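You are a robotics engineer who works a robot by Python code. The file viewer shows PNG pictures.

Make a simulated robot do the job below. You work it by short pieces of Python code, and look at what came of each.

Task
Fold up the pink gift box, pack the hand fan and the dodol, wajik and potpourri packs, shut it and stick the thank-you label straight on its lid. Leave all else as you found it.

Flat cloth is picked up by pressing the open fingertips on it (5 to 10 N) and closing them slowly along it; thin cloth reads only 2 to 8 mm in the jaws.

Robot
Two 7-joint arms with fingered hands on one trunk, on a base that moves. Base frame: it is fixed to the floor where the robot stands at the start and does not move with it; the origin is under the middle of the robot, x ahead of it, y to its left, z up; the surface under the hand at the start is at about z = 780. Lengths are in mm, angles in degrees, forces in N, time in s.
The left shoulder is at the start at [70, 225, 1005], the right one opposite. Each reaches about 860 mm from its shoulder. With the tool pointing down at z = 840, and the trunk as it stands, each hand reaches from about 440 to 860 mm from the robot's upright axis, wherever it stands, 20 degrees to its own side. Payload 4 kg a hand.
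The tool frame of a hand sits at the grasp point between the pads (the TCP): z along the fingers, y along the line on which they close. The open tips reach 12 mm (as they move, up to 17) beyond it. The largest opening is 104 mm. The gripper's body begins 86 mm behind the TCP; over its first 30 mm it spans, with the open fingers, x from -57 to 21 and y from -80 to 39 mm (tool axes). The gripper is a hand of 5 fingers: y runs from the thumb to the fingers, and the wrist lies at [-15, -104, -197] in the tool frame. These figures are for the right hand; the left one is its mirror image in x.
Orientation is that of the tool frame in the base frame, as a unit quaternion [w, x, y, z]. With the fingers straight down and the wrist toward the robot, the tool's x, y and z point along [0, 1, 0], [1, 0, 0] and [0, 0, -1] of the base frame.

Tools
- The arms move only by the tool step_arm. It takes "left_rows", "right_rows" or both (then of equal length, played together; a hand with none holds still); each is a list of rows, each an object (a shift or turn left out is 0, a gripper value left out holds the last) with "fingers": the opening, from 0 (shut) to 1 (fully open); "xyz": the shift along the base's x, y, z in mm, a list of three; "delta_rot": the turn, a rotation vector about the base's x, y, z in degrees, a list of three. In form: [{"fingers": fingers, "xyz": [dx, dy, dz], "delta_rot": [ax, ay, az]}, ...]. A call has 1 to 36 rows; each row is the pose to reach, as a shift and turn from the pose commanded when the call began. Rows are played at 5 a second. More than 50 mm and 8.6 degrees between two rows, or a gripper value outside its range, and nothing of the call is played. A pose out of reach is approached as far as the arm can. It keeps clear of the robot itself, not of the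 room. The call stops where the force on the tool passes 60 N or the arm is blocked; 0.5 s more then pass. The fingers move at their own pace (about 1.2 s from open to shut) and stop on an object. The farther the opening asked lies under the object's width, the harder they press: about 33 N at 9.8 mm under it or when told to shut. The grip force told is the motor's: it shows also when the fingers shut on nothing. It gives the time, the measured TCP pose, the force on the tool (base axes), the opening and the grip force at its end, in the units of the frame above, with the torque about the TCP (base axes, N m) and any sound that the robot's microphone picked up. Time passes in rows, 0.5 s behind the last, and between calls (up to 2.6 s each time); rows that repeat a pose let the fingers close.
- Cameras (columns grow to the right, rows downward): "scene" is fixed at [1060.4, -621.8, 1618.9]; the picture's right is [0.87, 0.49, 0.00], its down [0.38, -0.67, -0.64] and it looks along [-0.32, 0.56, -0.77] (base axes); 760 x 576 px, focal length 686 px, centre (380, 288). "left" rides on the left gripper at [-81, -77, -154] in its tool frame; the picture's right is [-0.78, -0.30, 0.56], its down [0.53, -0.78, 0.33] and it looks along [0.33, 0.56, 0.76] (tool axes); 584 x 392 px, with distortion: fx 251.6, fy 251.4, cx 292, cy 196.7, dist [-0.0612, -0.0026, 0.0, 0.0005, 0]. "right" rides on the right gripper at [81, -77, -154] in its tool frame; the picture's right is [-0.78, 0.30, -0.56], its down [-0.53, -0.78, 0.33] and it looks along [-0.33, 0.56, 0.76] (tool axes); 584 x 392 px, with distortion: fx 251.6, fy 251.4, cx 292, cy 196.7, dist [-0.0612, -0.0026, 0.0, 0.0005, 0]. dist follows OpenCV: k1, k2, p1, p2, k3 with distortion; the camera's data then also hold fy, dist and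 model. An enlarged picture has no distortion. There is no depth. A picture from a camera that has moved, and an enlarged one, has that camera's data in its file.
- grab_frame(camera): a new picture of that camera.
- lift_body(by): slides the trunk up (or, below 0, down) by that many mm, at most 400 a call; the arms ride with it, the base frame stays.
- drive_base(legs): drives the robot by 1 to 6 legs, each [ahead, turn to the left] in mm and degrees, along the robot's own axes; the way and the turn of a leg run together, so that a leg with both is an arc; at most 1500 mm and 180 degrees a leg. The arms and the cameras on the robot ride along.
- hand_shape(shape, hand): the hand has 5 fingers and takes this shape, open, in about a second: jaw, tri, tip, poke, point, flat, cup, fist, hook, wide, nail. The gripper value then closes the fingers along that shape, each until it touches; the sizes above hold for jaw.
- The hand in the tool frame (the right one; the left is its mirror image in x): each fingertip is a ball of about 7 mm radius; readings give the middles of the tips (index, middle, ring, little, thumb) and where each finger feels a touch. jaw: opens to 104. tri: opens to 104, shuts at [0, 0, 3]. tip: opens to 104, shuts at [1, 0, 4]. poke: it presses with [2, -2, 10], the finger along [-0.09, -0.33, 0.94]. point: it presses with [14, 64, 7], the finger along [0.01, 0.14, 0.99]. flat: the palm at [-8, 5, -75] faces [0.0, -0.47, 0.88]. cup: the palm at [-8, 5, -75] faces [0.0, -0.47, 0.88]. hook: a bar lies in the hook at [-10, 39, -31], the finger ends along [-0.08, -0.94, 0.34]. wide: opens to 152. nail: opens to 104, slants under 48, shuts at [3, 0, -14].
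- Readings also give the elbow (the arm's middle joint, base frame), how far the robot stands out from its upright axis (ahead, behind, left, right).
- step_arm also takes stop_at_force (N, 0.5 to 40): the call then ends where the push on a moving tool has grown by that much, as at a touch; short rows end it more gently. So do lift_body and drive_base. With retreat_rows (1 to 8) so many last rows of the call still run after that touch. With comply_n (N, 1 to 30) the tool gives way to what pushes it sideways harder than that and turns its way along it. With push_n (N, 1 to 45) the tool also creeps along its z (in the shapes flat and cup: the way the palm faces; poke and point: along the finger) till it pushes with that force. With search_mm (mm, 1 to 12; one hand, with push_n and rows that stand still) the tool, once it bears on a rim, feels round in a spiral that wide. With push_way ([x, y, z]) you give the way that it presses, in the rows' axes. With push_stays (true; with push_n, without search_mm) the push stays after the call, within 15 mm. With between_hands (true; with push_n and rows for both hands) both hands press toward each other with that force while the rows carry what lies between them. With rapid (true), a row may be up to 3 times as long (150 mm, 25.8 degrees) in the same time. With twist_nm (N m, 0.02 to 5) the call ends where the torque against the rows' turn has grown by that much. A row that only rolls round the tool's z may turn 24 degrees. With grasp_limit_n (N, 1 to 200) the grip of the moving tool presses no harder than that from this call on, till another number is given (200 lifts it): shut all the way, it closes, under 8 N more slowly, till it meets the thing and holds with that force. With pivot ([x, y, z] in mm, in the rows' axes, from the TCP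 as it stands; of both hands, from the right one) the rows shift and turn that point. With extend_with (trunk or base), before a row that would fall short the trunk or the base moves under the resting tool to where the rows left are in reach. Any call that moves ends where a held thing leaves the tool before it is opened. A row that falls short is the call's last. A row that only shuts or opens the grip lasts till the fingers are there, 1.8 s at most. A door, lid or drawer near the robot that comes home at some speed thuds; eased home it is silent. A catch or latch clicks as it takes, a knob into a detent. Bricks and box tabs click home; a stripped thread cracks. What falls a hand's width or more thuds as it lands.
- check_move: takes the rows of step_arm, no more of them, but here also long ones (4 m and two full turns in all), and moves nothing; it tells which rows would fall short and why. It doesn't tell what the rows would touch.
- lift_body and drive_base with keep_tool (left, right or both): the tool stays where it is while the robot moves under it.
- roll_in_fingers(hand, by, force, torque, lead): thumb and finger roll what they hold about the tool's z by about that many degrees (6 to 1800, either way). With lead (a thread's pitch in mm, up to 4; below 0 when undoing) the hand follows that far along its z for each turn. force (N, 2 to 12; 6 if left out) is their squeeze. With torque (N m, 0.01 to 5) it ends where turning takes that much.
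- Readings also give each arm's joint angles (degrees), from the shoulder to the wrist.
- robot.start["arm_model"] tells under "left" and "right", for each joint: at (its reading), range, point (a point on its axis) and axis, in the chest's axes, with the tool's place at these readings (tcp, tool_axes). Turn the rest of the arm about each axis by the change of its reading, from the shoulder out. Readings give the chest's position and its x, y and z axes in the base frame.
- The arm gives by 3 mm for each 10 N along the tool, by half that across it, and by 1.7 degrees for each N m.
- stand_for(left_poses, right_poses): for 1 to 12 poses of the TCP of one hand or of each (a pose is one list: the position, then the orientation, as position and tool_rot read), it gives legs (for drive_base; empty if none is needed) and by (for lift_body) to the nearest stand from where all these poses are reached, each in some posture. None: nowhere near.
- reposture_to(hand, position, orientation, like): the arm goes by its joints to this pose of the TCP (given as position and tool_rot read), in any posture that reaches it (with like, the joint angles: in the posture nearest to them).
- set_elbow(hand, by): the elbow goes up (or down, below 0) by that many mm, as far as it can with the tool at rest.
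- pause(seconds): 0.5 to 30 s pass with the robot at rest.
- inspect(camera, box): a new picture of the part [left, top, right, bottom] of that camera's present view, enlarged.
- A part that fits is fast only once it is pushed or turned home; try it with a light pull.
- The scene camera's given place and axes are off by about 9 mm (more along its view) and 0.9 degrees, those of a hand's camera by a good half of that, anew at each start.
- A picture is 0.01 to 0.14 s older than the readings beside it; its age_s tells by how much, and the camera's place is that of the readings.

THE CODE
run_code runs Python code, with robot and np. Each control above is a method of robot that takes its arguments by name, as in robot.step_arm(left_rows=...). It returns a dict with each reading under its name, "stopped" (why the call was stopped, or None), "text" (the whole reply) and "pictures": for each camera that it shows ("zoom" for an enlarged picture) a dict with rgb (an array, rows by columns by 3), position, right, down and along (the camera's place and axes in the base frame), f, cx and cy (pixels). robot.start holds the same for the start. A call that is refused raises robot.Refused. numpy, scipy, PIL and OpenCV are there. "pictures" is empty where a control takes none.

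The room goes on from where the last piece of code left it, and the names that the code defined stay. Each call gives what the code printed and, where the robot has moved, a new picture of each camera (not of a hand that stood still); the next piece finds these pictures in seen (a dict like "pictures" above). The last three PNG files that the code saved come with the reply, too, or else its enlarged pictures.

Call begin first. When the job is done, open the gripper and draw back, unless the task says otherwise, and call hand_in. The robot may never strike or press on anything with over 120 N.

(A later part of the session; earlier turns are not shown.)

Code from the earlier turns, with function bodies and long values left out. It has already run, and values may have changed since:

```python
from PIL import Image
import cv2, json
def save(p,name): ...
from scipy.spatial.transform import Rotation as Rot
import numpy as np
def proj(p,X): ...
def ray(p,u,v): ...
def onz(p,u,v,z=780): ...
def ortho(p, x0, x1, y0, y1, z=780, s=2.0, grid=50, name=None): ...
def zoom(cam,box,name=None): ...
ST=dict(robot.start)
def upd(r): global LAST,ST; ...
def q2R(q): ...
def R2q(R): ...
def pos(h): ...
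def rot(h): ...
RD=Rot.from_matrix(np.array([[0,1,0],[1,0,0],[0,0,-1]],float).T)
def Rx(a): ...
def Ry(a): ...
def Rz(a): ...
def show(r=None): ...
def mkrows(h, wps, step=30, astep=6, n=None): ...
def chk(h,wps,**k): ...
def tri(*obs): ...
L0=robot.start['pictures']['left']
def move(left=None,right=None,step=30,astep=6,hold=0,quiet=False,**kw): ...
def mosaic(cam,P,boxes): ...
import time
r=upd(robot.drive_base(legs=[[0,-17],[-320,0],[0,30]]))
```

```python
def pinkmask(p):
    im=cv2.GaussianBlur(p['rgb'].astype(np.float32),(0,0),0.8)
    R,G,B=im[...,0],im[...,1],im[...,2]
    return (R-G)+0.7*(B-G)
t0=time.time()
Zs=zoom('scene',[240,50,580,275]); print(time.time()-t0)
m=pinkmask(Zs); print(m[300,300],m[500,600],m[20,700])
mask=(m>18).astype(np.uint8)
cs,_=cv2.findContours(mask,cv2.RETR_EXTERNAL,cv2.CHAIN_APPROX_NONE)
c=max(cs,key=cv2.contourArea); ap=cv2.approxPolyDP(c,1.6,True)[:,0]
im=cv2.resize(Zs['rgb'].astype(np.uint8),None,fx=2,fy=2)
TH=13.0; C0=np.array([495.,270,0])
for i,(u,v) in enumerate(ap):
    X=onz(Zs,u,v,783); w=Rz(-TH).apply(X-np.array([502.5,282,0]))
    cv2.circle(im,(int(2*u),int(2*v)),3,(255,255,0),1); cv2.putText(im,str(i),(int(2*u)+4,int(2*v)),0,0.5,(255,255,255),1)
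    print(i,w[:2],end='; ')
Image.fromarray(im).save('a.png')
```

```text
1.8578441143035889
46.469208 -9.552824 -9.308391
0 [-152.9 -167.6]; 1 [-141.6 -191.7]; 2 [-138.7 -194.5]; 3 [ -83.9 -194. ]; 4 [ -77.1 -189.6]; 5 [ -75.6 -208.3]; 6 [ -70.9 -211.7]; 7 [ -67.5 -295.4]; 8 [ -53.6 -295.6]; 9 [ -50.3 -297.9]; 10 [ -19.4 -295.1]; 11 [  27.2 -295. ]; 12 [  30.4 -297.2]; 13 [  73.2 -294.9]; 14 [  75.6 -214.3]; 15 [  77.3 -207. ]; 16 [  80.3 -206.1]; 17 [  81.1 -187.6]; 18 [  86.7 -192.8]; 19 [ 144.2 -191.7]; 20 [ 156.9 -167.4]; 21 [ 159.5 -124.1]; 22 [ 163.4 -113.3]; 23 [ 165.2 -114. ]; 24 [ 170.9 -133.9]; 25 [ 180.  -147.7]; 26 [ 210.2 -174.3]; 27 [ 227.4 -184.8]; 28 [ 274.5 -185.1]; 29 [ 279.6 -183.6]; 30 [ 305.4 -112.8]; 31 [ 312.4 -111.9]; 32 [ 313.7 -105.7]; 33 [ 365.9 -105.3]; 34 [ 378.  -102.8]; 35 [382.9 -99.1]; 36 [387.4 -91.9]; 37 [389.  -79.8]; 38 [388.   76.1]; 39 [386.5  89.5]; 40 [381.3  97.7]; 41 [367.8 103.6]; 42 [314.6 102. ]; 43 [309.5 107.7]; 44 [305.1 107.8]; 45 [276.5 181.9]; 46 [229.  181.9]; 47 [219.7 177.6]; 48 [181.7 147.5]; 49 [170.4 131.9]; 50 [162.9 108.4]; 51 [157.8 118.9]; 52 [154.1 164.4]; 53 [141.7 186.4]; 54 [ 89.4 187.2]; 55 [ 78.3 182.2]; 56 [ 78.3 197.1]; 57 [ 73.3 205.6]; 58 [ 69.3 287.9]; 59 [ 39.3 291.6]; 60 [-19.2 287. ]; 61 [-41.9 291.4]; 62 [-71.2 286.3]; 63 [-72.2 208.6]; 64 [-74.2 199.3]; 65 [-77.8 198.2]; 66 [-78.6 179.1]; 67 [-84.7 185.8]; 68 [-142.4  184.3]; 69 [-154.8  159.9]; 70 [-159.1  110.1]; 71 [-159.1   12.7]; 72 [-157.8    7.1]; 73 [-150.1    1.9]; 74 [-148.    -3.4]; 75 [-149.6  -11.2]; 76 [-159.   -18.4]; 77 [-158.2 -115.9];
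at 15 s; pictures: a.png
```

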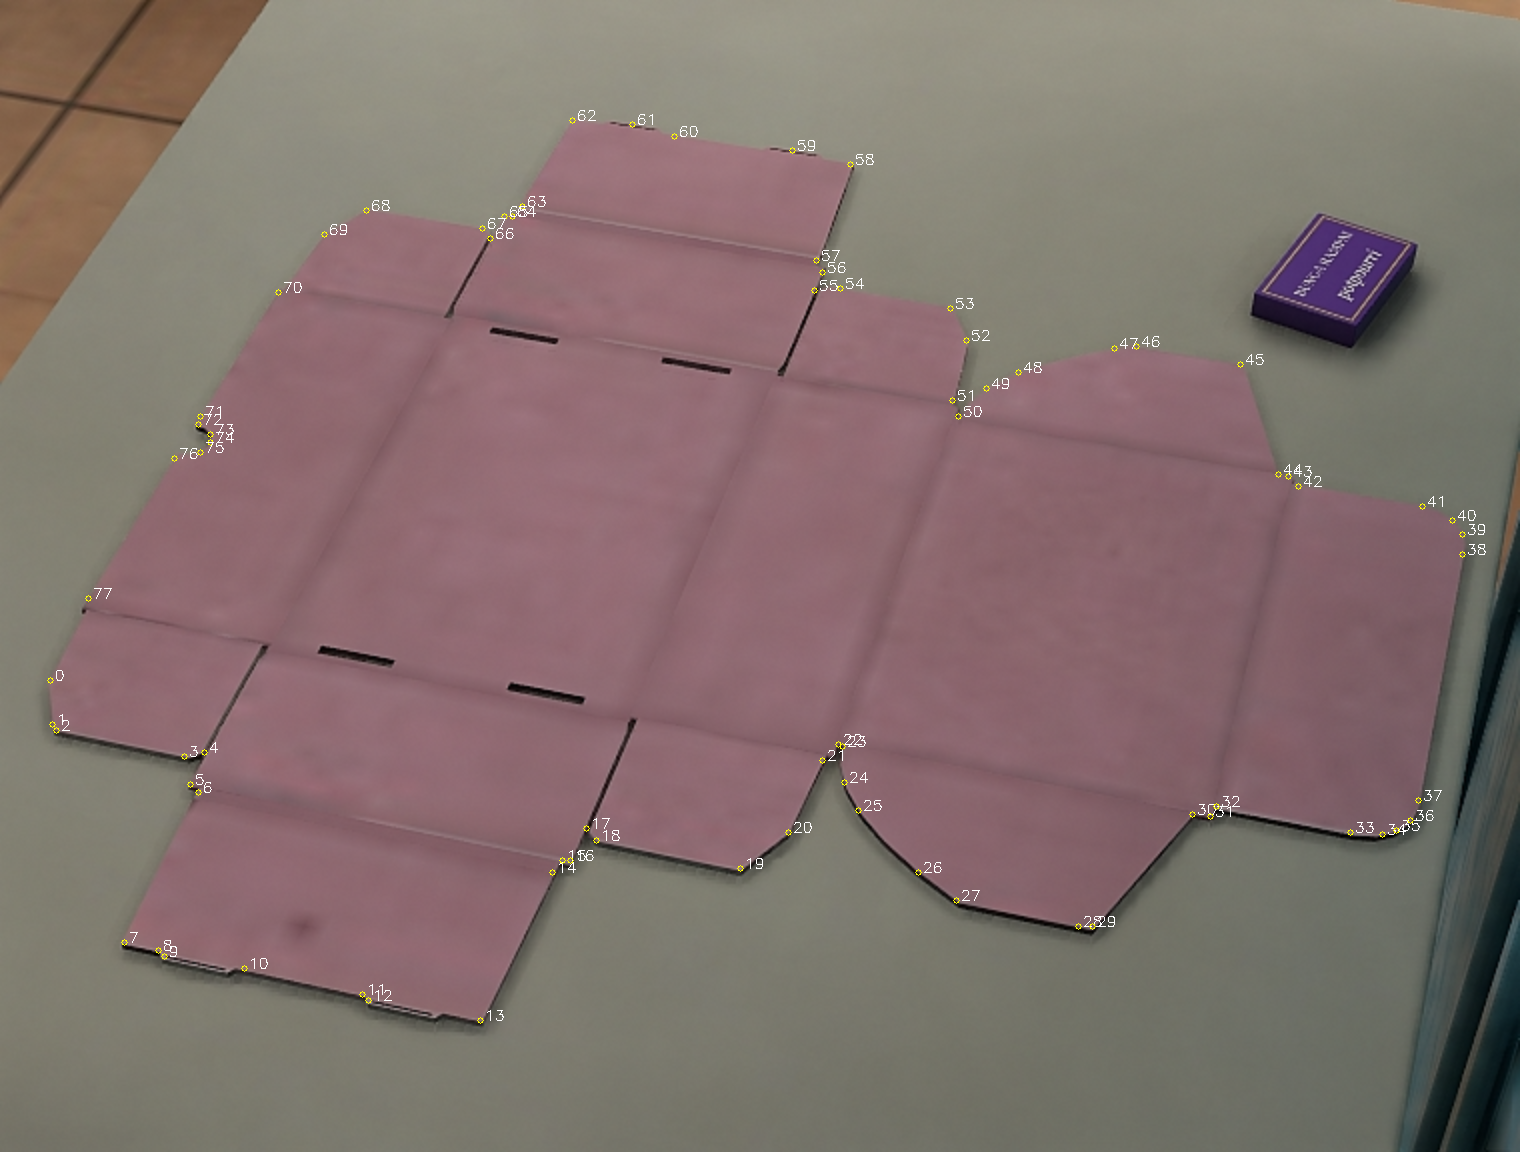

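```python
VIEWS=[]
def bbox_of(cam,pts,pad=8):
    p=robot.grab_frame(camera=cam)['pictures'][cam]
    uv=proj(p,pts); h,w=p['rgb'].shape[:2]
    return [max(0,uv[:,0].min()-pad),max(0,uv[:,1].min()-pad),min(w,uv[:,0].max()+pad),min(h,uv[:,1].max()+pad)],p
OUT=np.array([[-160,190],[-72,292],[72,292],[280,185],[390,105],[390,-105],[280,-185],[72,-292],[-72,-292],[-160,-190]],float)
def b2w(P,z=783): 
    P=np.atleast_2d(P); Q=np.c_[P[:,:2],np.full(len(P),z)]
    return Rz(TH).apply(Q)+C0
def addview(cam,split=True):
    b,p=bbox_of(cam,b2w(OUT),12)
    w=b[2]-b[0]; h=b[3]-b[1]
    bs=[b]
    if split and max(w/584,h/392)>0.55:
        bs=[[b[0]+i*w/2,b[1]+j*h/2,b[0]+(i+1)*w/2,b[1]+(j+1)*h/2] for i in (0,1) for j in (0,1)]
    for bb in bs:
        z=zoom(cam,bb)
        VIEWS.append(dict(cam=cam,p=z,tp=None if cam=='scene' else pos(cam),tR=None if cam=='scene' else rot(cam),base=p))
    print(cam,np.round(b),len(bs))
addview('left'); addview('right')
VIEWS.append(dict(cam='scene',p=Zs,tp=None,tR=None))
for bb in ([240,130,410,275],[400,100,580,250],[280,50,470,170]): VIEWS.append(dict(cam='scene',p=zoom('scene',bb),tp=None,tR=None))
r=upd(robot.drive_base(legs=[[270,0]])); show(); print(ST['robot x, y, heading'])
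addview('left'); addview('right')
```

```text
left [291.   0. 584. 238.] 4
right [ 51.  28. 287. 220.] 1
l p [ 457.4  477.8 1124.4] z [-0.0, -0.0, -1.0] y [0.97, 0.23, -0.0] F [0.3, 0.3, -0.2] w 103.6 g 0.1 j [78, 34, -36, 104, 54, -115, 43]
r p [ 445.3   64.6 1259.5] z [-0.0, -0.0, -1.0] y [0.97, 0.23, -0.0] F [0.3, -0.1, 0.5] w 104.0 g 0.0 j [143, 48, -95, 105, 102, -94, 56]
[-37.3, 151.9, 12.9]
left [333.  47. 584. 390.] 4
right [  0.  69. 254. 324.] 4
at 17 s; pictures: scene, right, left, 056_zoom.png, 057_zoom.png, 058_zoom.png
```

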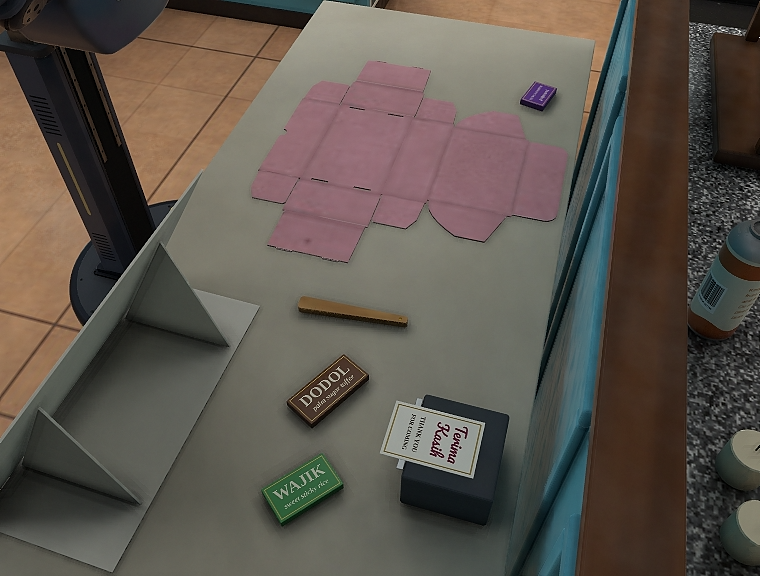

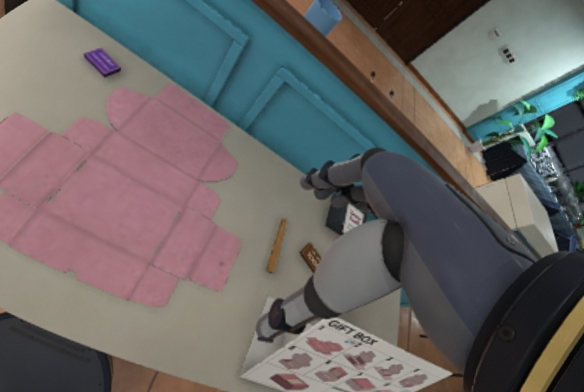

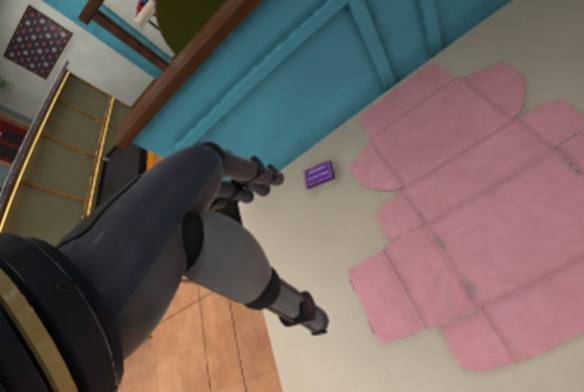

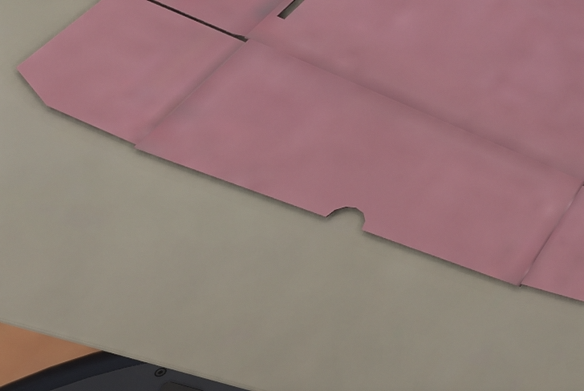

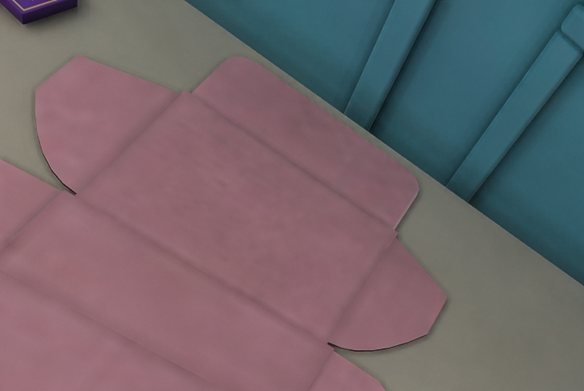

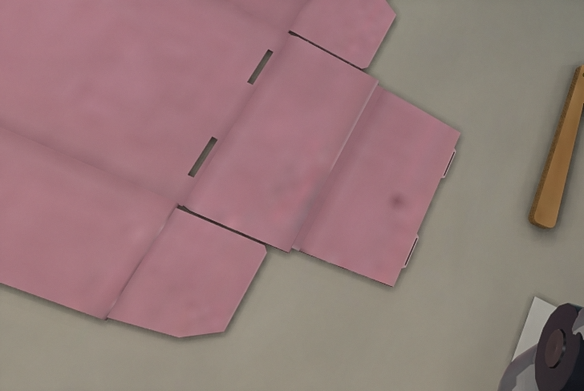

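```python
RW=Rz(TH); RWi=Rz(-TH)
def toW(X): return RWi.apply(np.asarray(X,float)-C0)
def toB(X): return RW.apply(np.asarray(X,float))+C0
def pos(h): return toW(ST[h+'_position'])
def rot(h): return RWi*q2R(ST[h+'_tool_rot'])
def frc(h): return RWi.apply(np.array(ST[h+'_wrist_force'],float))
def elb(h): return toW(ST[h+'_elbow'])
def tips(h): return pos(h)+rot(h).apply(np.array(ST[h+'_fingertips'],float))
def rawW(p):
    q=dict(p); q['position']=toW(p['position'])
    for k in('right','down','along'): q[k]=RWi.apply(np.array(p[k],float))
    return q
for V in VIEWS:
    V['p']=rawW(V['p'])
    if V['tp'] is not None: V['tp']=toW(V['tp']); V['tR']=RWi*V['tR']
def show(r=None):
    r=r or LAST
    if r.get('stopped'): print('STOPPED:',r['stopped'])
    for h in('left','right'):
        R=rot(h).as_matrix()
        print(h[0],'p',pos(h),'z',np.round(R[:,2],2).tolist(),'y',np.round(R[:,1],2).tolist(),'F',frc(h),'w',ST[h+'_grip_width'],'g',ST[h+'_gripper_force'],'j',np.round(ST[h+'_joint angles']).astype(int).tolist(),'e',np.round(elb(h)).astype(int).tolist())
_mk=mkrows
def mkrows(h,wps,step=30,astep=6,n=None):
    rows=_mk(h,wps,step,astep,n)
    for r in rows:
        r['xyz']=RW.apply(r['xyz']).tolist(); r['delta_rot']=RW.apply(r['delta_rot']).tolist()
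    return rows
def addview(cam,split=True,pts=None):
    p=rawW(robot.grab_frame(camera=cam)['pictures'][cam])
    O=OUT if pts is None else pts
    uv=proj(p,np.c_[O,np.full(len(O),783)]); h,w=p['rgb'].shape[:2]; pad=12
    b=[max(0,uv[:,0].min()-pad),max(0,uv[:,1].min()-pad),min(w,uv[:,0].max()+pad),min(h,uv[:,1].max()+pad)]
    w=b[2]-b[0]; h=b[3]-b[1]
    bs=[[b[0]+i*w/2,b[1]+j*h/2,b[0]+(i+1)*w/2,b[1]+(j+1)*h/2] for i in (0,1) for j in (0,1)]
    for bb in bs:
        VIEWS.append(dict(cam=cam,p=rawW(zoom(cam,bb)),tp=pos(cam),tR=rot(cam)))
show()
move(left=([20,160,960],Rz(-25)*RD),right=([20,-160,1000],Rz(25)*RD))
addview('left'); addview('right')
Image.fromarray(np.zeros((8,8,3),np.uint8)).save('a.png')
```

```text
l p [  10.1  210.9 1124.4] z [-0.0, 0.0, -1.0] y [1.0, 0.0, -0.0] F [ 0.4  0.2 -0.2] w 103.6 g 0.1 j [78, 34, -36, 104, 54, -115, 43] e [-199, 406, 1094]
r p [ -94.6 -189.  1259.5] z [-0.0, 0.0, -1.0] y [1.0, 0.0, -0.0] F [ 0.3 -0.2  0.5] w 104.0 g 0.0 j [143, 48, -95, 105, 102, -94, 56] e [-334, -452, 1324]
l p [ 17.6 159.2 961.5] z [-0.0, 0.0, -1.0] y [0.91, -0.42, -0.0] F [ 0.5 -0.1  0. ] w 103.6 g 0.0 j [62, 42, -49, 109, 58, -84, 28] e [-243, 438, 1030]
r p [  17.2 -159.2 1001.8] z [0.0, -0.0, -1.0] y [0.91, 0.42, 0.0] F [-0.1  0.5 -0.4] w 104.0 g 0.1 j [111, 51, -106, 108, 81, -56, 38] e [-261, -461, 1212]
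at 20 s; pictures: scene, right, left, a.png
```

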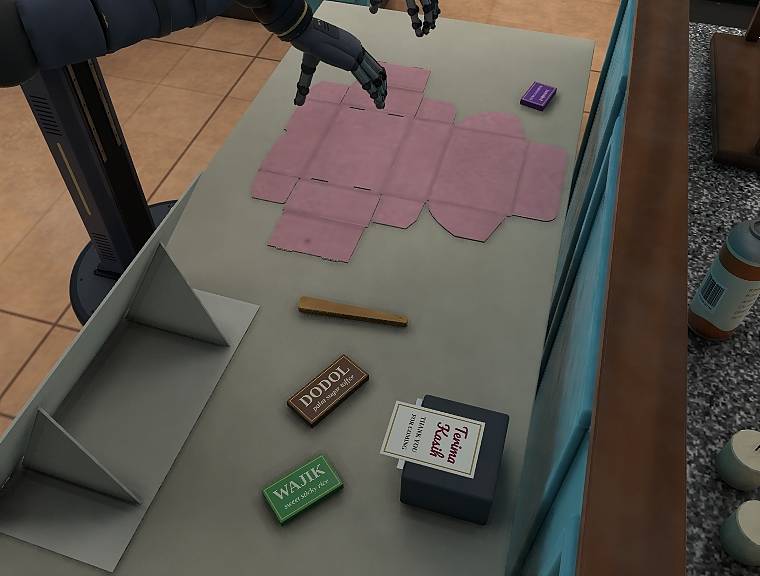

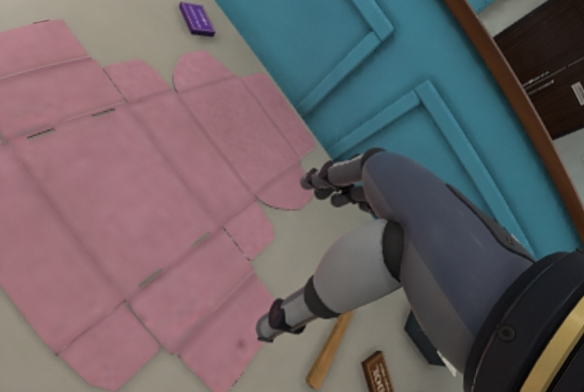

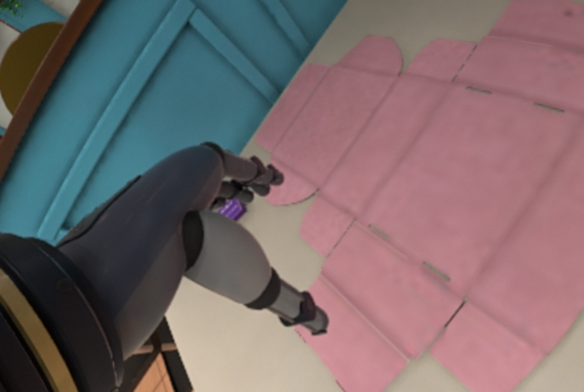

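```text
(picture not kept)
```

```python
move(left=([60,170,880],Rz(-60)*RD),right=([60,-170,880],Rz(60)*RD))
addview('left'); addview('right')
move(left=([-60,110,900],Rz(10)*Ry(-25)*RD),right=([-60,-110,900],Rz(-10)*Ry(-25)*RD))
addview('left'); addview('right')
Image.fromarray(np.zeros((8,8,3),np.uint8)).save('a.png')
```

```text
l p [ 60.3 170.  880.6] z [0.0, -0.01, -1.0] y [0.5, -0.87, 0.01] F [-0.1  0.1  0.4] w 103.6 g 0.0 j [58, 38, -49, 84, 79, -72, -26] e [-239, 424, 1004]
r p [  59.3 -170.2  880.8] z [-0.01, 0.01, -1.0] y [0.5, 0.87, 0.0] F [ 0.1  0.3 -0.1] w 104.0 g 0.0 j [89, 46, -99, 84, 109, -47, -31] e [-231, -441, 1129]
l p [-59.5 111.2 901.6] z [0.42, 0.07, -0.91] y [0.89, 0.15, 0.42] F [0.5 0.2 0. ] w 103.6 g 0.0 j [35, 27, -58, 133, -14, -105, 64] e [-296, 363, 891]
r p [ -58.6 -108.5  899.2] z [0.42, -0.08, -0.91] y [0.89, -0.16, 0.42] F [ 0.4 -0.4  1.3] w 104.0 g 0.1 j [76, 37, -99, 134, 10, -104, 104] e [-207, -401, 1066]
at 25 s; pictures: scene, right, left, a.png
```

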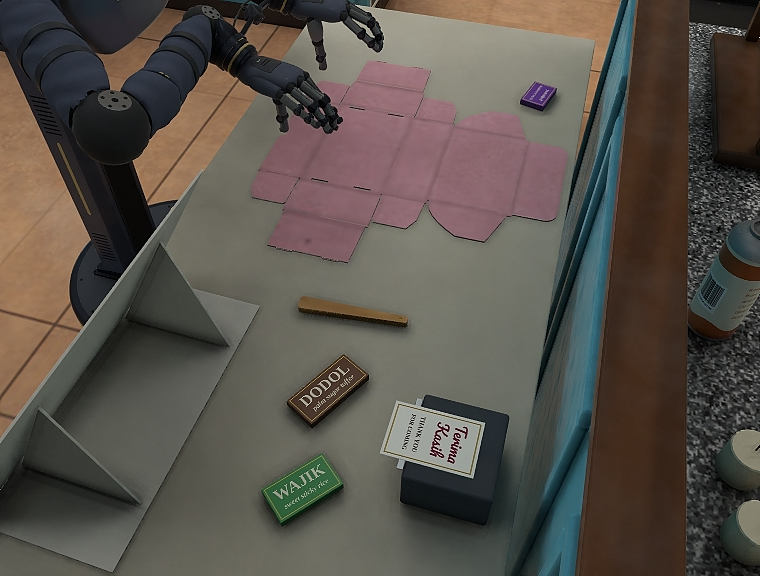

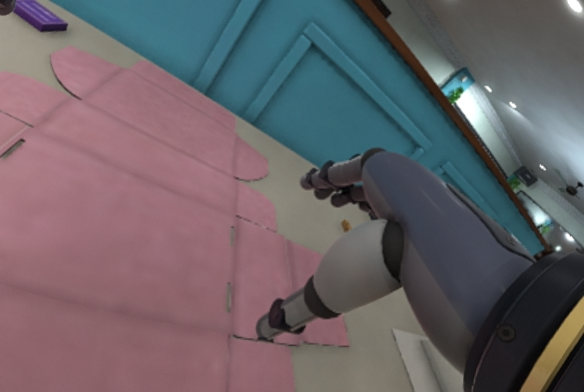

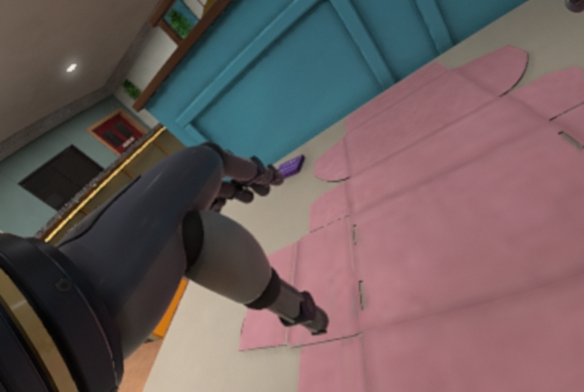

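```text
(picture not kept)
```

```python
from scipy.optimize import least_squares
from scipy.ndimage import map_coordinates
half=[((-158.5,22),(-158.5,108)),((-156.5,125),(-154,160)),((-152,168),(-143,187)),((-138,190),(-90,190)),((-72,218),(-70,285)),((-14,291),(22,291)),((71,285),(73,218)),((92,190),(138,190)),((144,187),(154,168)),((232,183),(273,183)),((281,177),(303,116)),((320,104),(360,104)),((388,75),(388,2))]
SEG=[]
for a,b in half:
    SEG.append((np.array(a,float),np.array(b,float)))
    SEG.append((np.array([b[0],-b[1]],float),np.array([a[0],-a[1]],float)))
def nrm(a,b):
    d=(b-a)/np.linalg.norm(b-a); return np.array([-d[1],d[0]])   # outward
CAL={c:np.zeros(6) for c in('left','right','scene')}
def corr(p,c):
    q=dict(p); M=np.c_[p['right'],p['down'],p['along']]
    U,_,Vt=np.linalg.svd(M); M=U@Vt
    q['position']=p['position']+M@c[:3]
    M2=M@Rot.from_rotvec(np.radians(c[3:6])).as_matrix()
    q['right'],q['down'],q['along']=M2.T
    return q
for V in VIEWS: V['m']=pinkmask(V['p'])
def measure(off,z0,rng,CAL,shift=None):
    obs=[]
    for vi,V in enumerate(VIEWS):
        p=corr(V['p'],CAL[V['cam']]); m=V['m']; h,w=m.shape
        for si,(a,b) in enumerate(SEG):
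            n=nrm(a,b); a2=a+n*off[si,0]; b2=b+n*off[si,1]
            for t in np.linspace(0.05,0.95,7):
                x=a2+(b2-a2)*t
                if shift is not None: x=x+shift[V['cam']]
                ss=np.arange(-rng,rng,0.1); P=np.c_[x+ss[:,None]*n,np.full(len(ss),z0)]
                uv=proj(p,P)
                if uv.min()<2 or uv[:,0].max()>w-3 or uv[:,1].max()>h-3: continue
                f=map_coordinates(m,[uv[:,1],uv[:,0]],order=1)
                hi=np.median(f[:10]); lo=np.median(f[-10:])
                if hi<30 or lo>8: continue
                g=map_coordinates(V['p']['rgb'][...,1].astype(float),[uv[-3:,1],uv[-3:,0]],order=1)
                if g.mean()<70: continue
                th=(hi+min(lo,0))/2; k=np.argmax(f<th)
                if k<3 or (f[k+15:]>th).any(): continue
                view=p['position']-P[k]; facing=(view[:2]@n)/view[2]
                obs.append((vi,si,uv[k,0],uv[k,1],facing))
    return np.array(obs)
def solve(obs,x0):
    vi=obs[:,0].astype(int); si=obs[:,1].astype(int)
    A=np.array([s[0] for s in SEG])[si]; B=np.array([s[1] for s in SEG])[si]; N=np.array([nrm(*s) for s in SEG])[si]
    cams=['left','right','scene']
    def res(x,full=False):
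        off=x[19:].reshape(-1,2); z0=x[18]; r=np.zeros(len(obs))
        for v in np.unique(vi):
            V=VIEWS[v]; c=cams.index(V['cam']); p=corr(V['p'],x[6*c:6*c+6]); k=vi==v
            d=((obs[k,2]-p['cx'])/p['f'])[:,None]*p['right']+((obs[k,3]-p['cy'])/p['f'])[:,None]*p['down']+p['along']
            X=p['position']+d*((z0-p['position'][2])/d[:,2])[:,None]
            e=X[:,:2]-A[k]; L=B[k]-A[k]; t=(e*L).sum(1)/(L*L).sum(1)
            r[k]=((e*N[k]).sum(1)-(off[si[k],0]*(1-t)+off[si[k],1]*t))/np.sqrt(1+obs[k,4]**2)
        if full: return r
        pr=np.concatenate([x[6*c:6*c+6]/np.array([5,5,5,.5,.5,.5]) for c in range(3)])*0.7
        return np.r_[r,pr,x[19:]*0.01]
    s=least_squares(res,x0,loss='soft_l1',f_scale=0.5)
    return s.x,res(s.x,True)
x=np.r_[np.zeros(18),783,np.zeros(2*len(SEG))]
sh={'left':np.zeros(2),'right':np.zeros(2),'scene':toW([502.5,282,0])[:2]+np.array([0,-3.5])}
for it,rng in enumerate([14,7,4]):
    obs=measure(x[19:].reshape(-1,2),x[18],rng,CAL,sh if it==0 else None)
    if it>0: obs=obs[obs[:,4]<0.15]
    x,r=solve(obs,x); CAL={c:x[6*i:6*i+6] for i,c in enumerate(['left','right','scene'])}
    print(len(obs),'rms',np.sqrt(np.mean(r**2)),np.median(abs(r)),'z0',x[18],{k:np.round(v,2).tolist() for k,v in CAL.items()})
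off=x[19:].reshape(-1,2)
for si,(a,b) in enumerate(SEG):
    n=nrm(a,b); print(si,a+n*off[si,0],b+n*off[si,1],(obs[:,1]==si).sum())
```

```text
1858 rms 0.7344948247224536 0.2506397631997247 z0 788.1107142740316 {'left': [0.2, -0.27, -4.32, -0.15, -0.18, 0.02], 'right': [0.58, -4.77, -1.92, -0.5, -0.2, 0.55], 'scene': [-15.13, -2.22, 4.22, 0.07, -0.14, -0.23]}
1668 rms 0.526948965765817 0.25840771861770484 z0 788.6106564252422 {'left': [-0.02, -0.13, -4.91, -0.14, -0.21, 0.02], 'right': [0.93, -5.13, -2.13, -0.51, -0.21, 0.56], 'scene': [-14.18, 0.57, 4.86, 0.21, -0.18, -0.23]}
1593 rms 0.4127462872395567 0.2315423325681972 z0 788.6300828899277 {'left': [-0.02, -0.0, -4.94, -0.13, -0.22, 0.01], 'right': [1.07, -5.41, -2.12, -0.53, -0.23, 0.55], 'scene': [-14.2, -0.0, 4.78, 0.19, -0.18, -0.23]}
0 [-166.2   22. ] [-167.1  108. ] 55
1 [-164.4 -108. ] [-165.7  -22. ] 51
2 [-164.7  125.6] [-162.7  160.6] 46
3 [-159.1 -160.4] [-161.9 -125.4] 42
4 [-158.5  171.1] [-148.5  189.6] 40
5 [-147.1 -189. ] [-156.8 -170.3] 42
6 [-138.   187.5] [-90.  187.9] 79
7 [ -90. -191.] [-138.  -191.6] 50
8 [-82.5 218.3] [-81.1 285.3] 51
9 [ -74.4 -285.1] [ -77.5 -218.2] 43
10 [-14.  290.2] [ 22.  291.9] 66
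11 [  22.  -291.2] [ -14.  -291.4] 45
12 [ 61.3 284.7] [ 64.4 217.7] 62
13 [  68.8 -217.9] [  67.8 -284.9] 56
14 [ 92.  190.2] [138.  190.5] 79
15 [ 138.  -187.9] [  92.  -188.6] 78
16 [136.5 183.1] [146.2 163.9] 94
17 [ 147.9 -164.8] [ 138.3 -184. ] 77
18 [232.  185.1] [273.  185.6] 73
19 [ 273.  -179.9] [ 232.  -180.6] 68
20 [271.5 173.6] [294.1 112.8] 73
21 [ 294.3 -112.9] [ 272.8 -174. ] 59
22 [320.  107.7] [360.  107.8] 84
23 [ 360.  -100.5] [ 320.  -101.2] 76
24 [377.7  75. ] [378.4   2. ] 53
25 [378.4  -2. ] [379.3 -75. ] 51
at 25 s; pictures: none, as the robot has not moved
```

```python
for V in VIEWS:
    q=V['p']; q['position']=toB(q['position'])
    for k in('right','down','along'): q[k]=RW.apply(q[k])
C0=toB([-6.6,-0.2,0]); TH=13.66; RW=Rz(TH); RWi=Rz(-TH); print(C0)
for V in VIEWS: V['p']=rawW(V['p'])
def cam(name,p=None):
    p=p if p is not None else robot.grab_frame(camera=name)['pictures'][name]
    return corr(rawW(p),CAL[name])
def zc(name,box,fn=None):
    p=zoom(name,box,fn); return corr(rawW(p),CAL[name])
def orthoM(ps,x0,x1,y0,y1,z,s,grid=50,name='a.png'):
    xs=np.arange(x1,x0,-1/s); ys=np.arange(y1,y0,-1/s)
    X,Y=np.meshgrid(xs,ys,indexing='ij'); P=np.stack([X,Y,np.full_like(X,z)],-1)
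    out=np.zeros(P.shape,np.uint8); best=np.zeros(P.shape[:2])
    for p in ps:
        uv=proj(p,P).astype(np.float32); h,w=p['rgb'].shape[:2]
        m=np.minimum(np.minimum(uv[...,0],w-1-uv[...,0]),np.minimum(uv[...,1],h-1-uv[...,1]))
        im=cv2.remap(p['rgb'].astype(np.uint8),uv[...,0],uv[...,1],cv2.INTER_CUBIC); k=m>best; out[k]=im[k]; best[k]=m[k]
    im=out
    if grid:
        for x in np.arange(np.ceil(x0/grid)*grid,x1,grid):
            r=int(round((x1-x)*s)); cv2.putText(im,str(int(x)),(2,r+4),0,0.4,(255,255,0),1)
            for y in np.arange(np.ceil(y0/grid)*grid,y1,grid):
                c=int(round((y1-y)*s)); cv2.drawMarker(im,(c,r),(255,255,0),cv2.MARKER_CROSS,5,1)
        for y in np.arange(np.ceil(y0/grid)*grid,y1,grid):
            c=int(round((y1-y)*s)); cv2.putText(im,str(int(y)),(c-12,12),0,0.4,(255,255,0),1)
    if name: Image.fromarray(im).save(name)
    return im
sc=[corr(V['p'],CAL['scene']) for V in VIEWS if V['cam']=='scene']
orthoM(sc[1:],-180,180,-310,20,788.6,4,grid=20,name='a.png')
orthoM(sc[:1],-300,460,-480,480,788.6,1.5,name='b.png');
show()
```

```text
[488.6 268.3   0. ]
l p [-51.6 112.  901.6] z [0.42, 0.07, -0.91] y [0.89, 0.14, 0.42] F [0.5 0.2 0. ] w 103.6 g 0.0 j [35, 27, -58, 133, -14, -105, 64] e [-285, 367, 891]
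r p [ -53.3 -107.7  899.2] z [0.42, -0.08, -0.91] y [0.89, -0.17, 0.42] F [ 0.4 -0.4  1.3] w 104.0 g 0.1 j [76, 37, -99, 134, 10, -104, 104] e [-205, -398, 1066]
at 25 s; pictures: a.png, b.png
```

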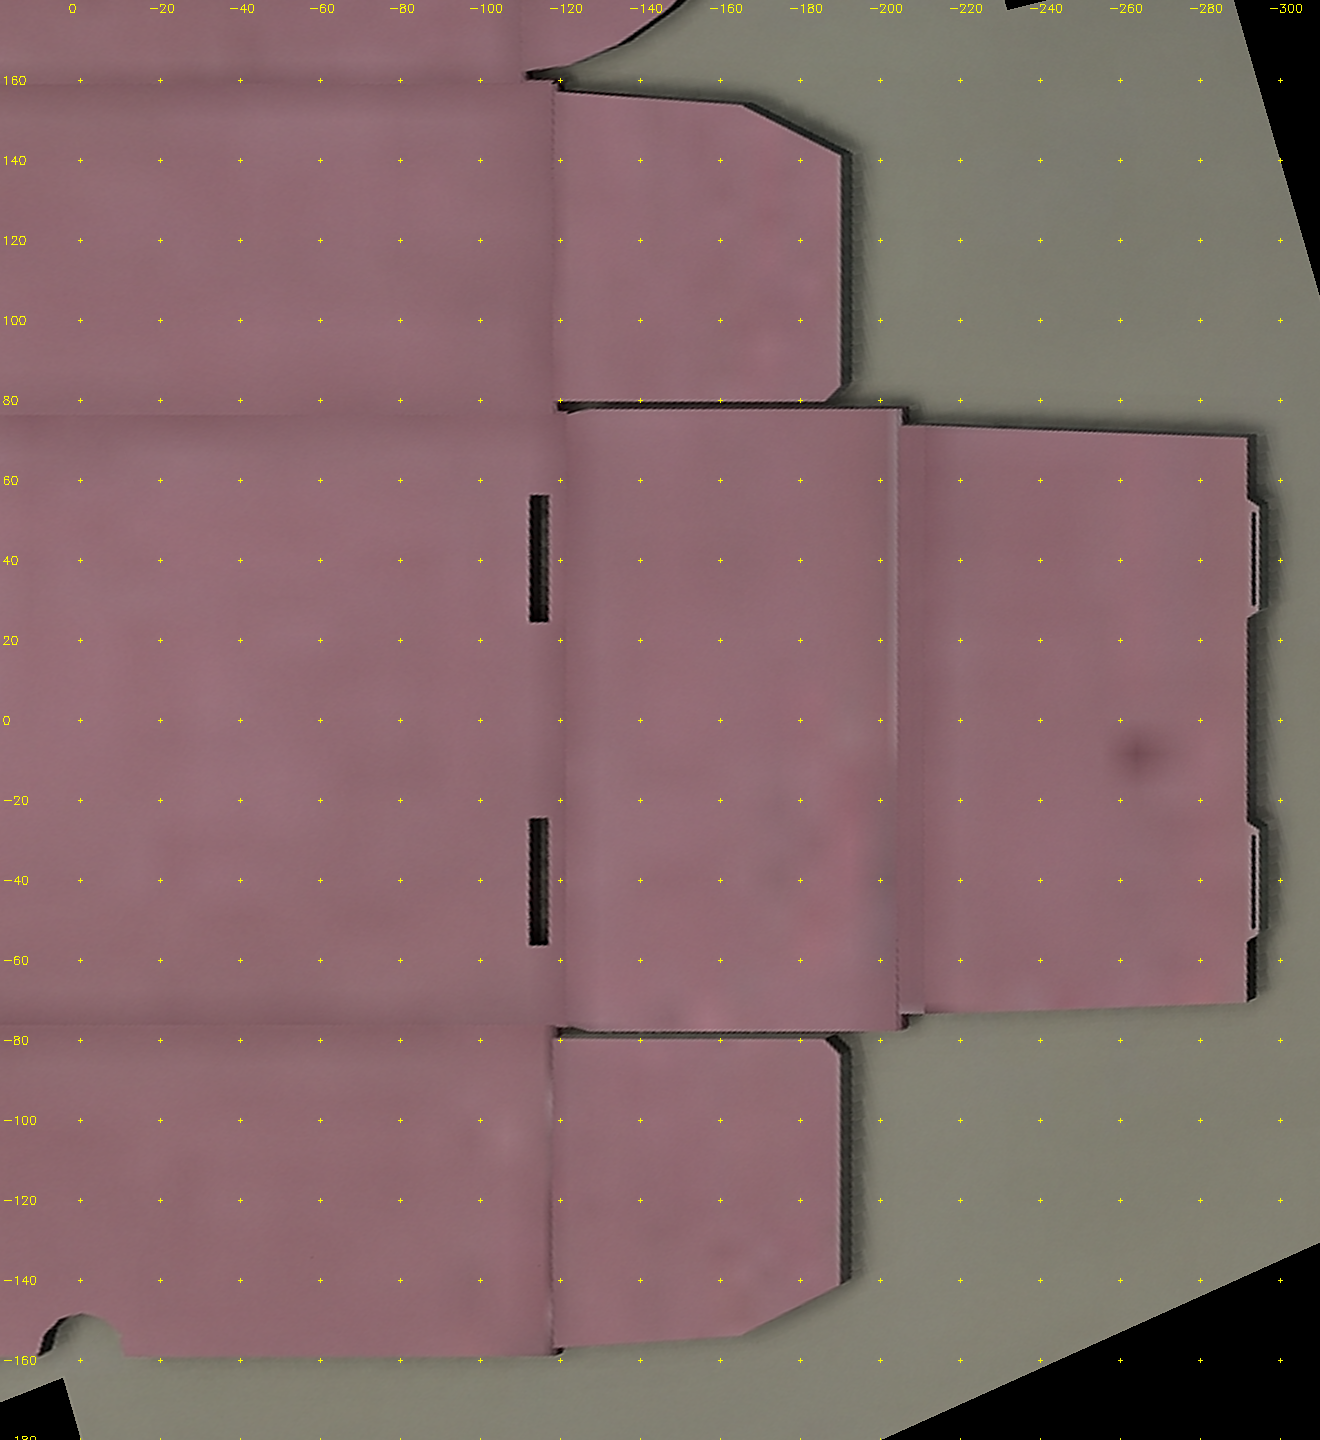

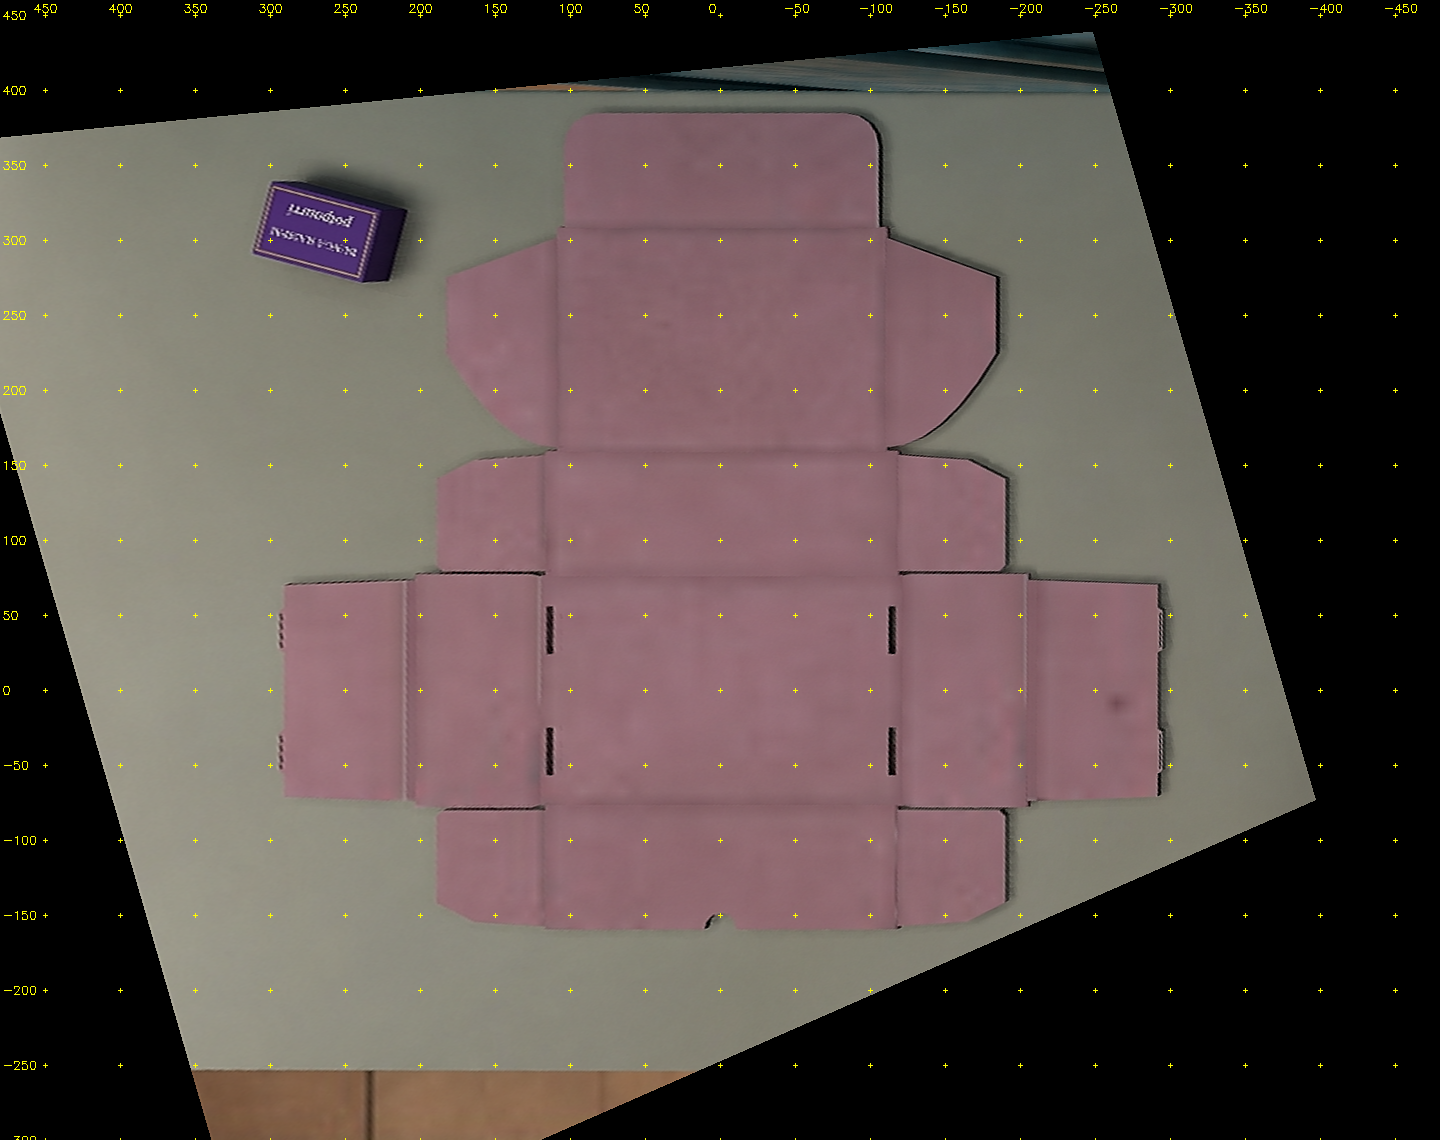

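```python
move(left=([0,170,900],Rz(-60)*RD),right=([20,-60,900],Rz(20)*RD))
r=upd(robot.hand_shape(shape='nail',hand='right')); print(r['text'])
move(right=(None,None,0.4),hold=3)
print(ST['right_fingertips'])
def look(name,X,size,fn=None):
    p=cam(name); uv=proj(p,np.array(X,float)); d=(np.array(X)-p['position'])@p['along']
    h,w=p['rgb'].shape[:2]; hw=size*p['f']/d/2; hh=hw*h/w
    hw=min(hw,w/2); hh=min(hh,h/2)
    u=np.clip(uv[0],hw,w-hw); v=np.clip(uv[1],hh,h-hh)
    return zc(name,[u-hw,v-hh,u+hw,v+hh],fn)
look('scene',pos('right')+[0,0,20],220,'a.png'); look('right',pos('right'),130,'b.png'); look('left',pos('right')+[0,0,20],220,'c.png');
```

```text
l p [ -0.7 169.8 897.9] z [0.01, 0.0, -1.0] y [0.5, -0.87, 0.0] F [-0.6  0.4 -0.3] w 103.6 g 0.0 j [54, 46, -48, 103, 78, -72, -15] e [-264, 468, 1010]
r p [ 22.4 -63.3 898.2] z [0.0, -0.01, -1.0] y [0.94, 0.34, -0.0] F [-0.4  1.  -0.5] w 104.0 g 0.1 j [86, 36, -92, 107, 54, -65, 58] e [-197, -397, 1118]
t: 29.5
left_position: [447.9, 433.2, 897.9]
left_tool_rot: [0.0, 0.928, 0.372, 0.003]
left_wrist_force: [-0.3, -0.1, 0.3]
left_moment: [0.05, 0.0, 0.0]
left_grip_width: 103.6
left_gripper_force: 0.0
left_shape: jaw
left_fingertips: [[-5.5, 58.4, 3.6], [11.5, 58.2, 3.7], [28.2, 60.4, 0.5], [43.0, 56.6, -18.7], [-0.2, -59.3, 2.6]]
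left_joint angles: [53.7, 46.5, -48.3, 103.3, 77.8, -71.7, -15.0]
left_elbow: [122.3, 656.3, 1007.2]
right_position: [525.3, 212.0, 898.2]
right_tool_rot: [0.003, 0.471, 0.882, -0.002]
right_wrist_force: [-0.4, -0.4, 0.4]
right_moment: [0.02, -0.01, 0.01]
right_grip_width: 103.6
right_gripper_force: 0.0
right_shape: nail
right_fingertips: [[0.1, 57.9, 3.3], [-9.3, -3.4, -45.4], [-25.0, -6.4, -53.2], [-36.1, -8.8, -57.2], [-0.2, -59.0, 2.1]]
right_joint angles: [85.5, 36.5, -92.0, 107.0, 54.3, -64.6, 57.9]
right_elbow: [390.5, -160.7, 1115.7]
trunk travel left (down, up): [-630.0, 310.0]
robot x, y, heading: [-37.4, 151.9, 12.9]
stands out: [625.0, 270.0, 535.0, 468.0]
chest position: [-37.3, 154.3, 1139.3]
chest axes: [[0.9741, 0.2261, -0.0001], [-0.2261, 0.9741, -0.0001], [0.0001, 0.0001, 1.0]]
l p [ -0.6 169.7 897.9] z [0.01, 0.0, -1.0] y [0.5, -0.87, 0.0] F [ 0.3 -0.3  0.5] w 103.6 g 0.1 j [54, 46, -48, 103, 78, -72, -15] e [-265, 465, 1007]
r p [ 22.3 -63.4 898.1] z [0.0, -0.01, -1.0] y [0.94, 0.34, -0.0] F [ 0.7 -0.3  0.5] w 40.8 g 0.1 j [86, 36, -92, 107, 54, -65, 58] e [-197, -394, 1116]
[[2.4, 27.0, -13.5], [-9.1, -4.5, -47.1], [-24.9, -7.3, -54.7], [-36.1, -8.4, -61.4], [0.6, -29.1, -14.9]]
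at 31 s; pictures: scene, right, left, a.png, b.png, c.png
```

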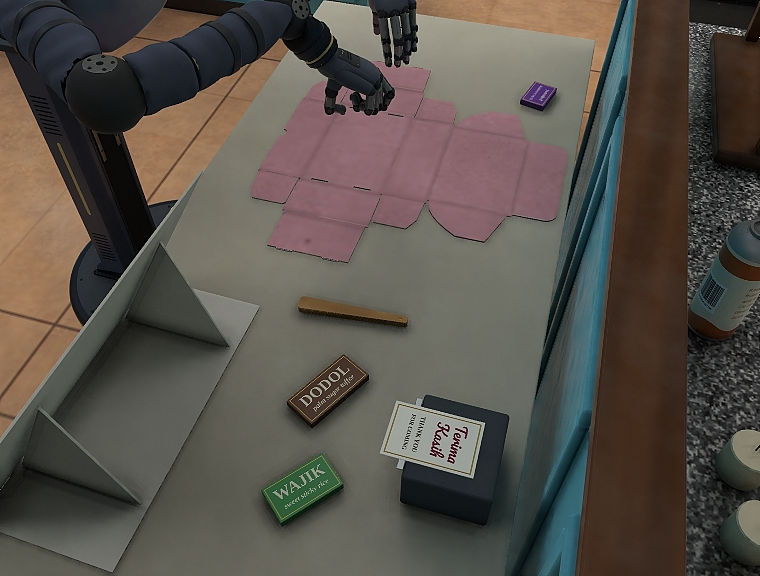

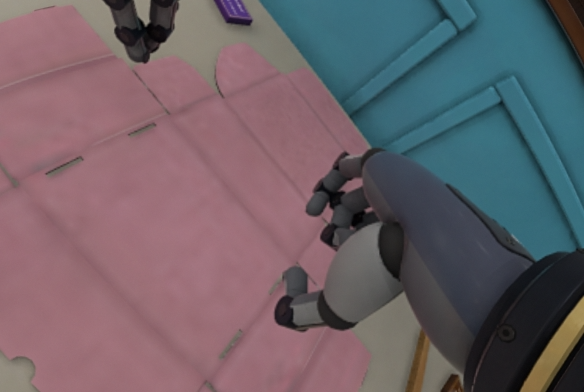

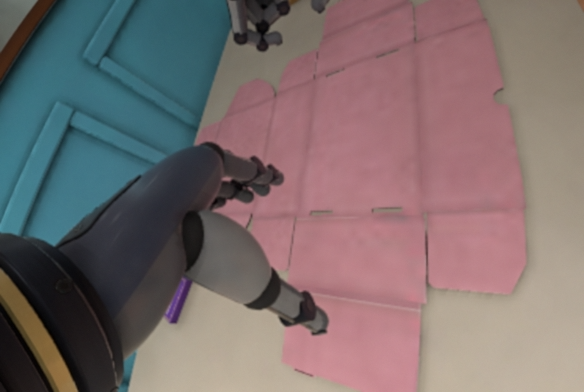

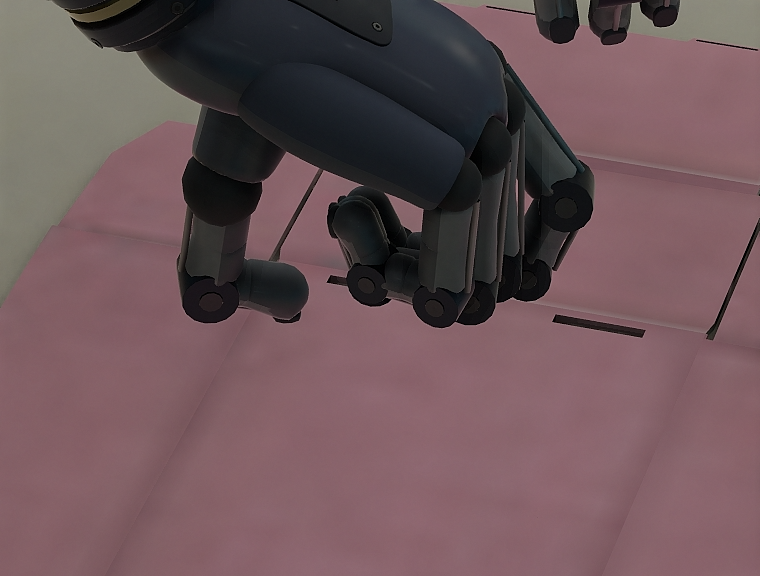

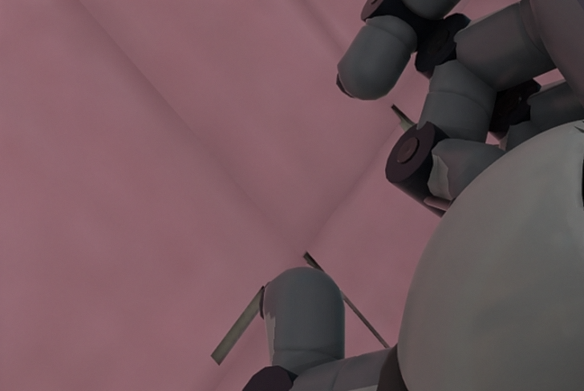

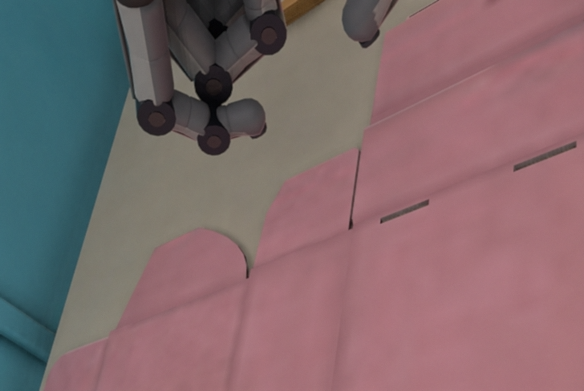

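```python
Sc=cam('scene'); print(Sc['position'])
move(left=([0,230,950],Rz(-40)*RD),right=([60,-130,980],Rz(20)*RD),quiet=True)
P=np.array([110,-130,1000.]); d=P+[-20,0,40]-Sc['position']; d/=np.linalg.norm(d)
ty=np.cross(d,[0,0,1]); ty/=np.linalg.norm(ty); tz=np.cross(d,ty)
Rv=Rot.from_matrix(np.c_[d,ty,tz]); print(Rv.as_matrix())
chk('right',[(P,Rv)])
```

```text
[  330.9 -1000.9  1615.2]
[[-0.2  1.   0.1]
 [ 0.8  0.3 -0.5]
 [-0.5  0.  -0.8]]
every row is in reach
right fingertips at the last pose, as now bent (base frame): [[645.0, 190.0, 1013.0], [613.0, 182.0, 1046.0], [615.0, 173.0, 1062.0], [617.0, 168.0, 1073.0], [596.0, 163.0, 1014.0]]
at 33 s; pictures: scene, right, left
```

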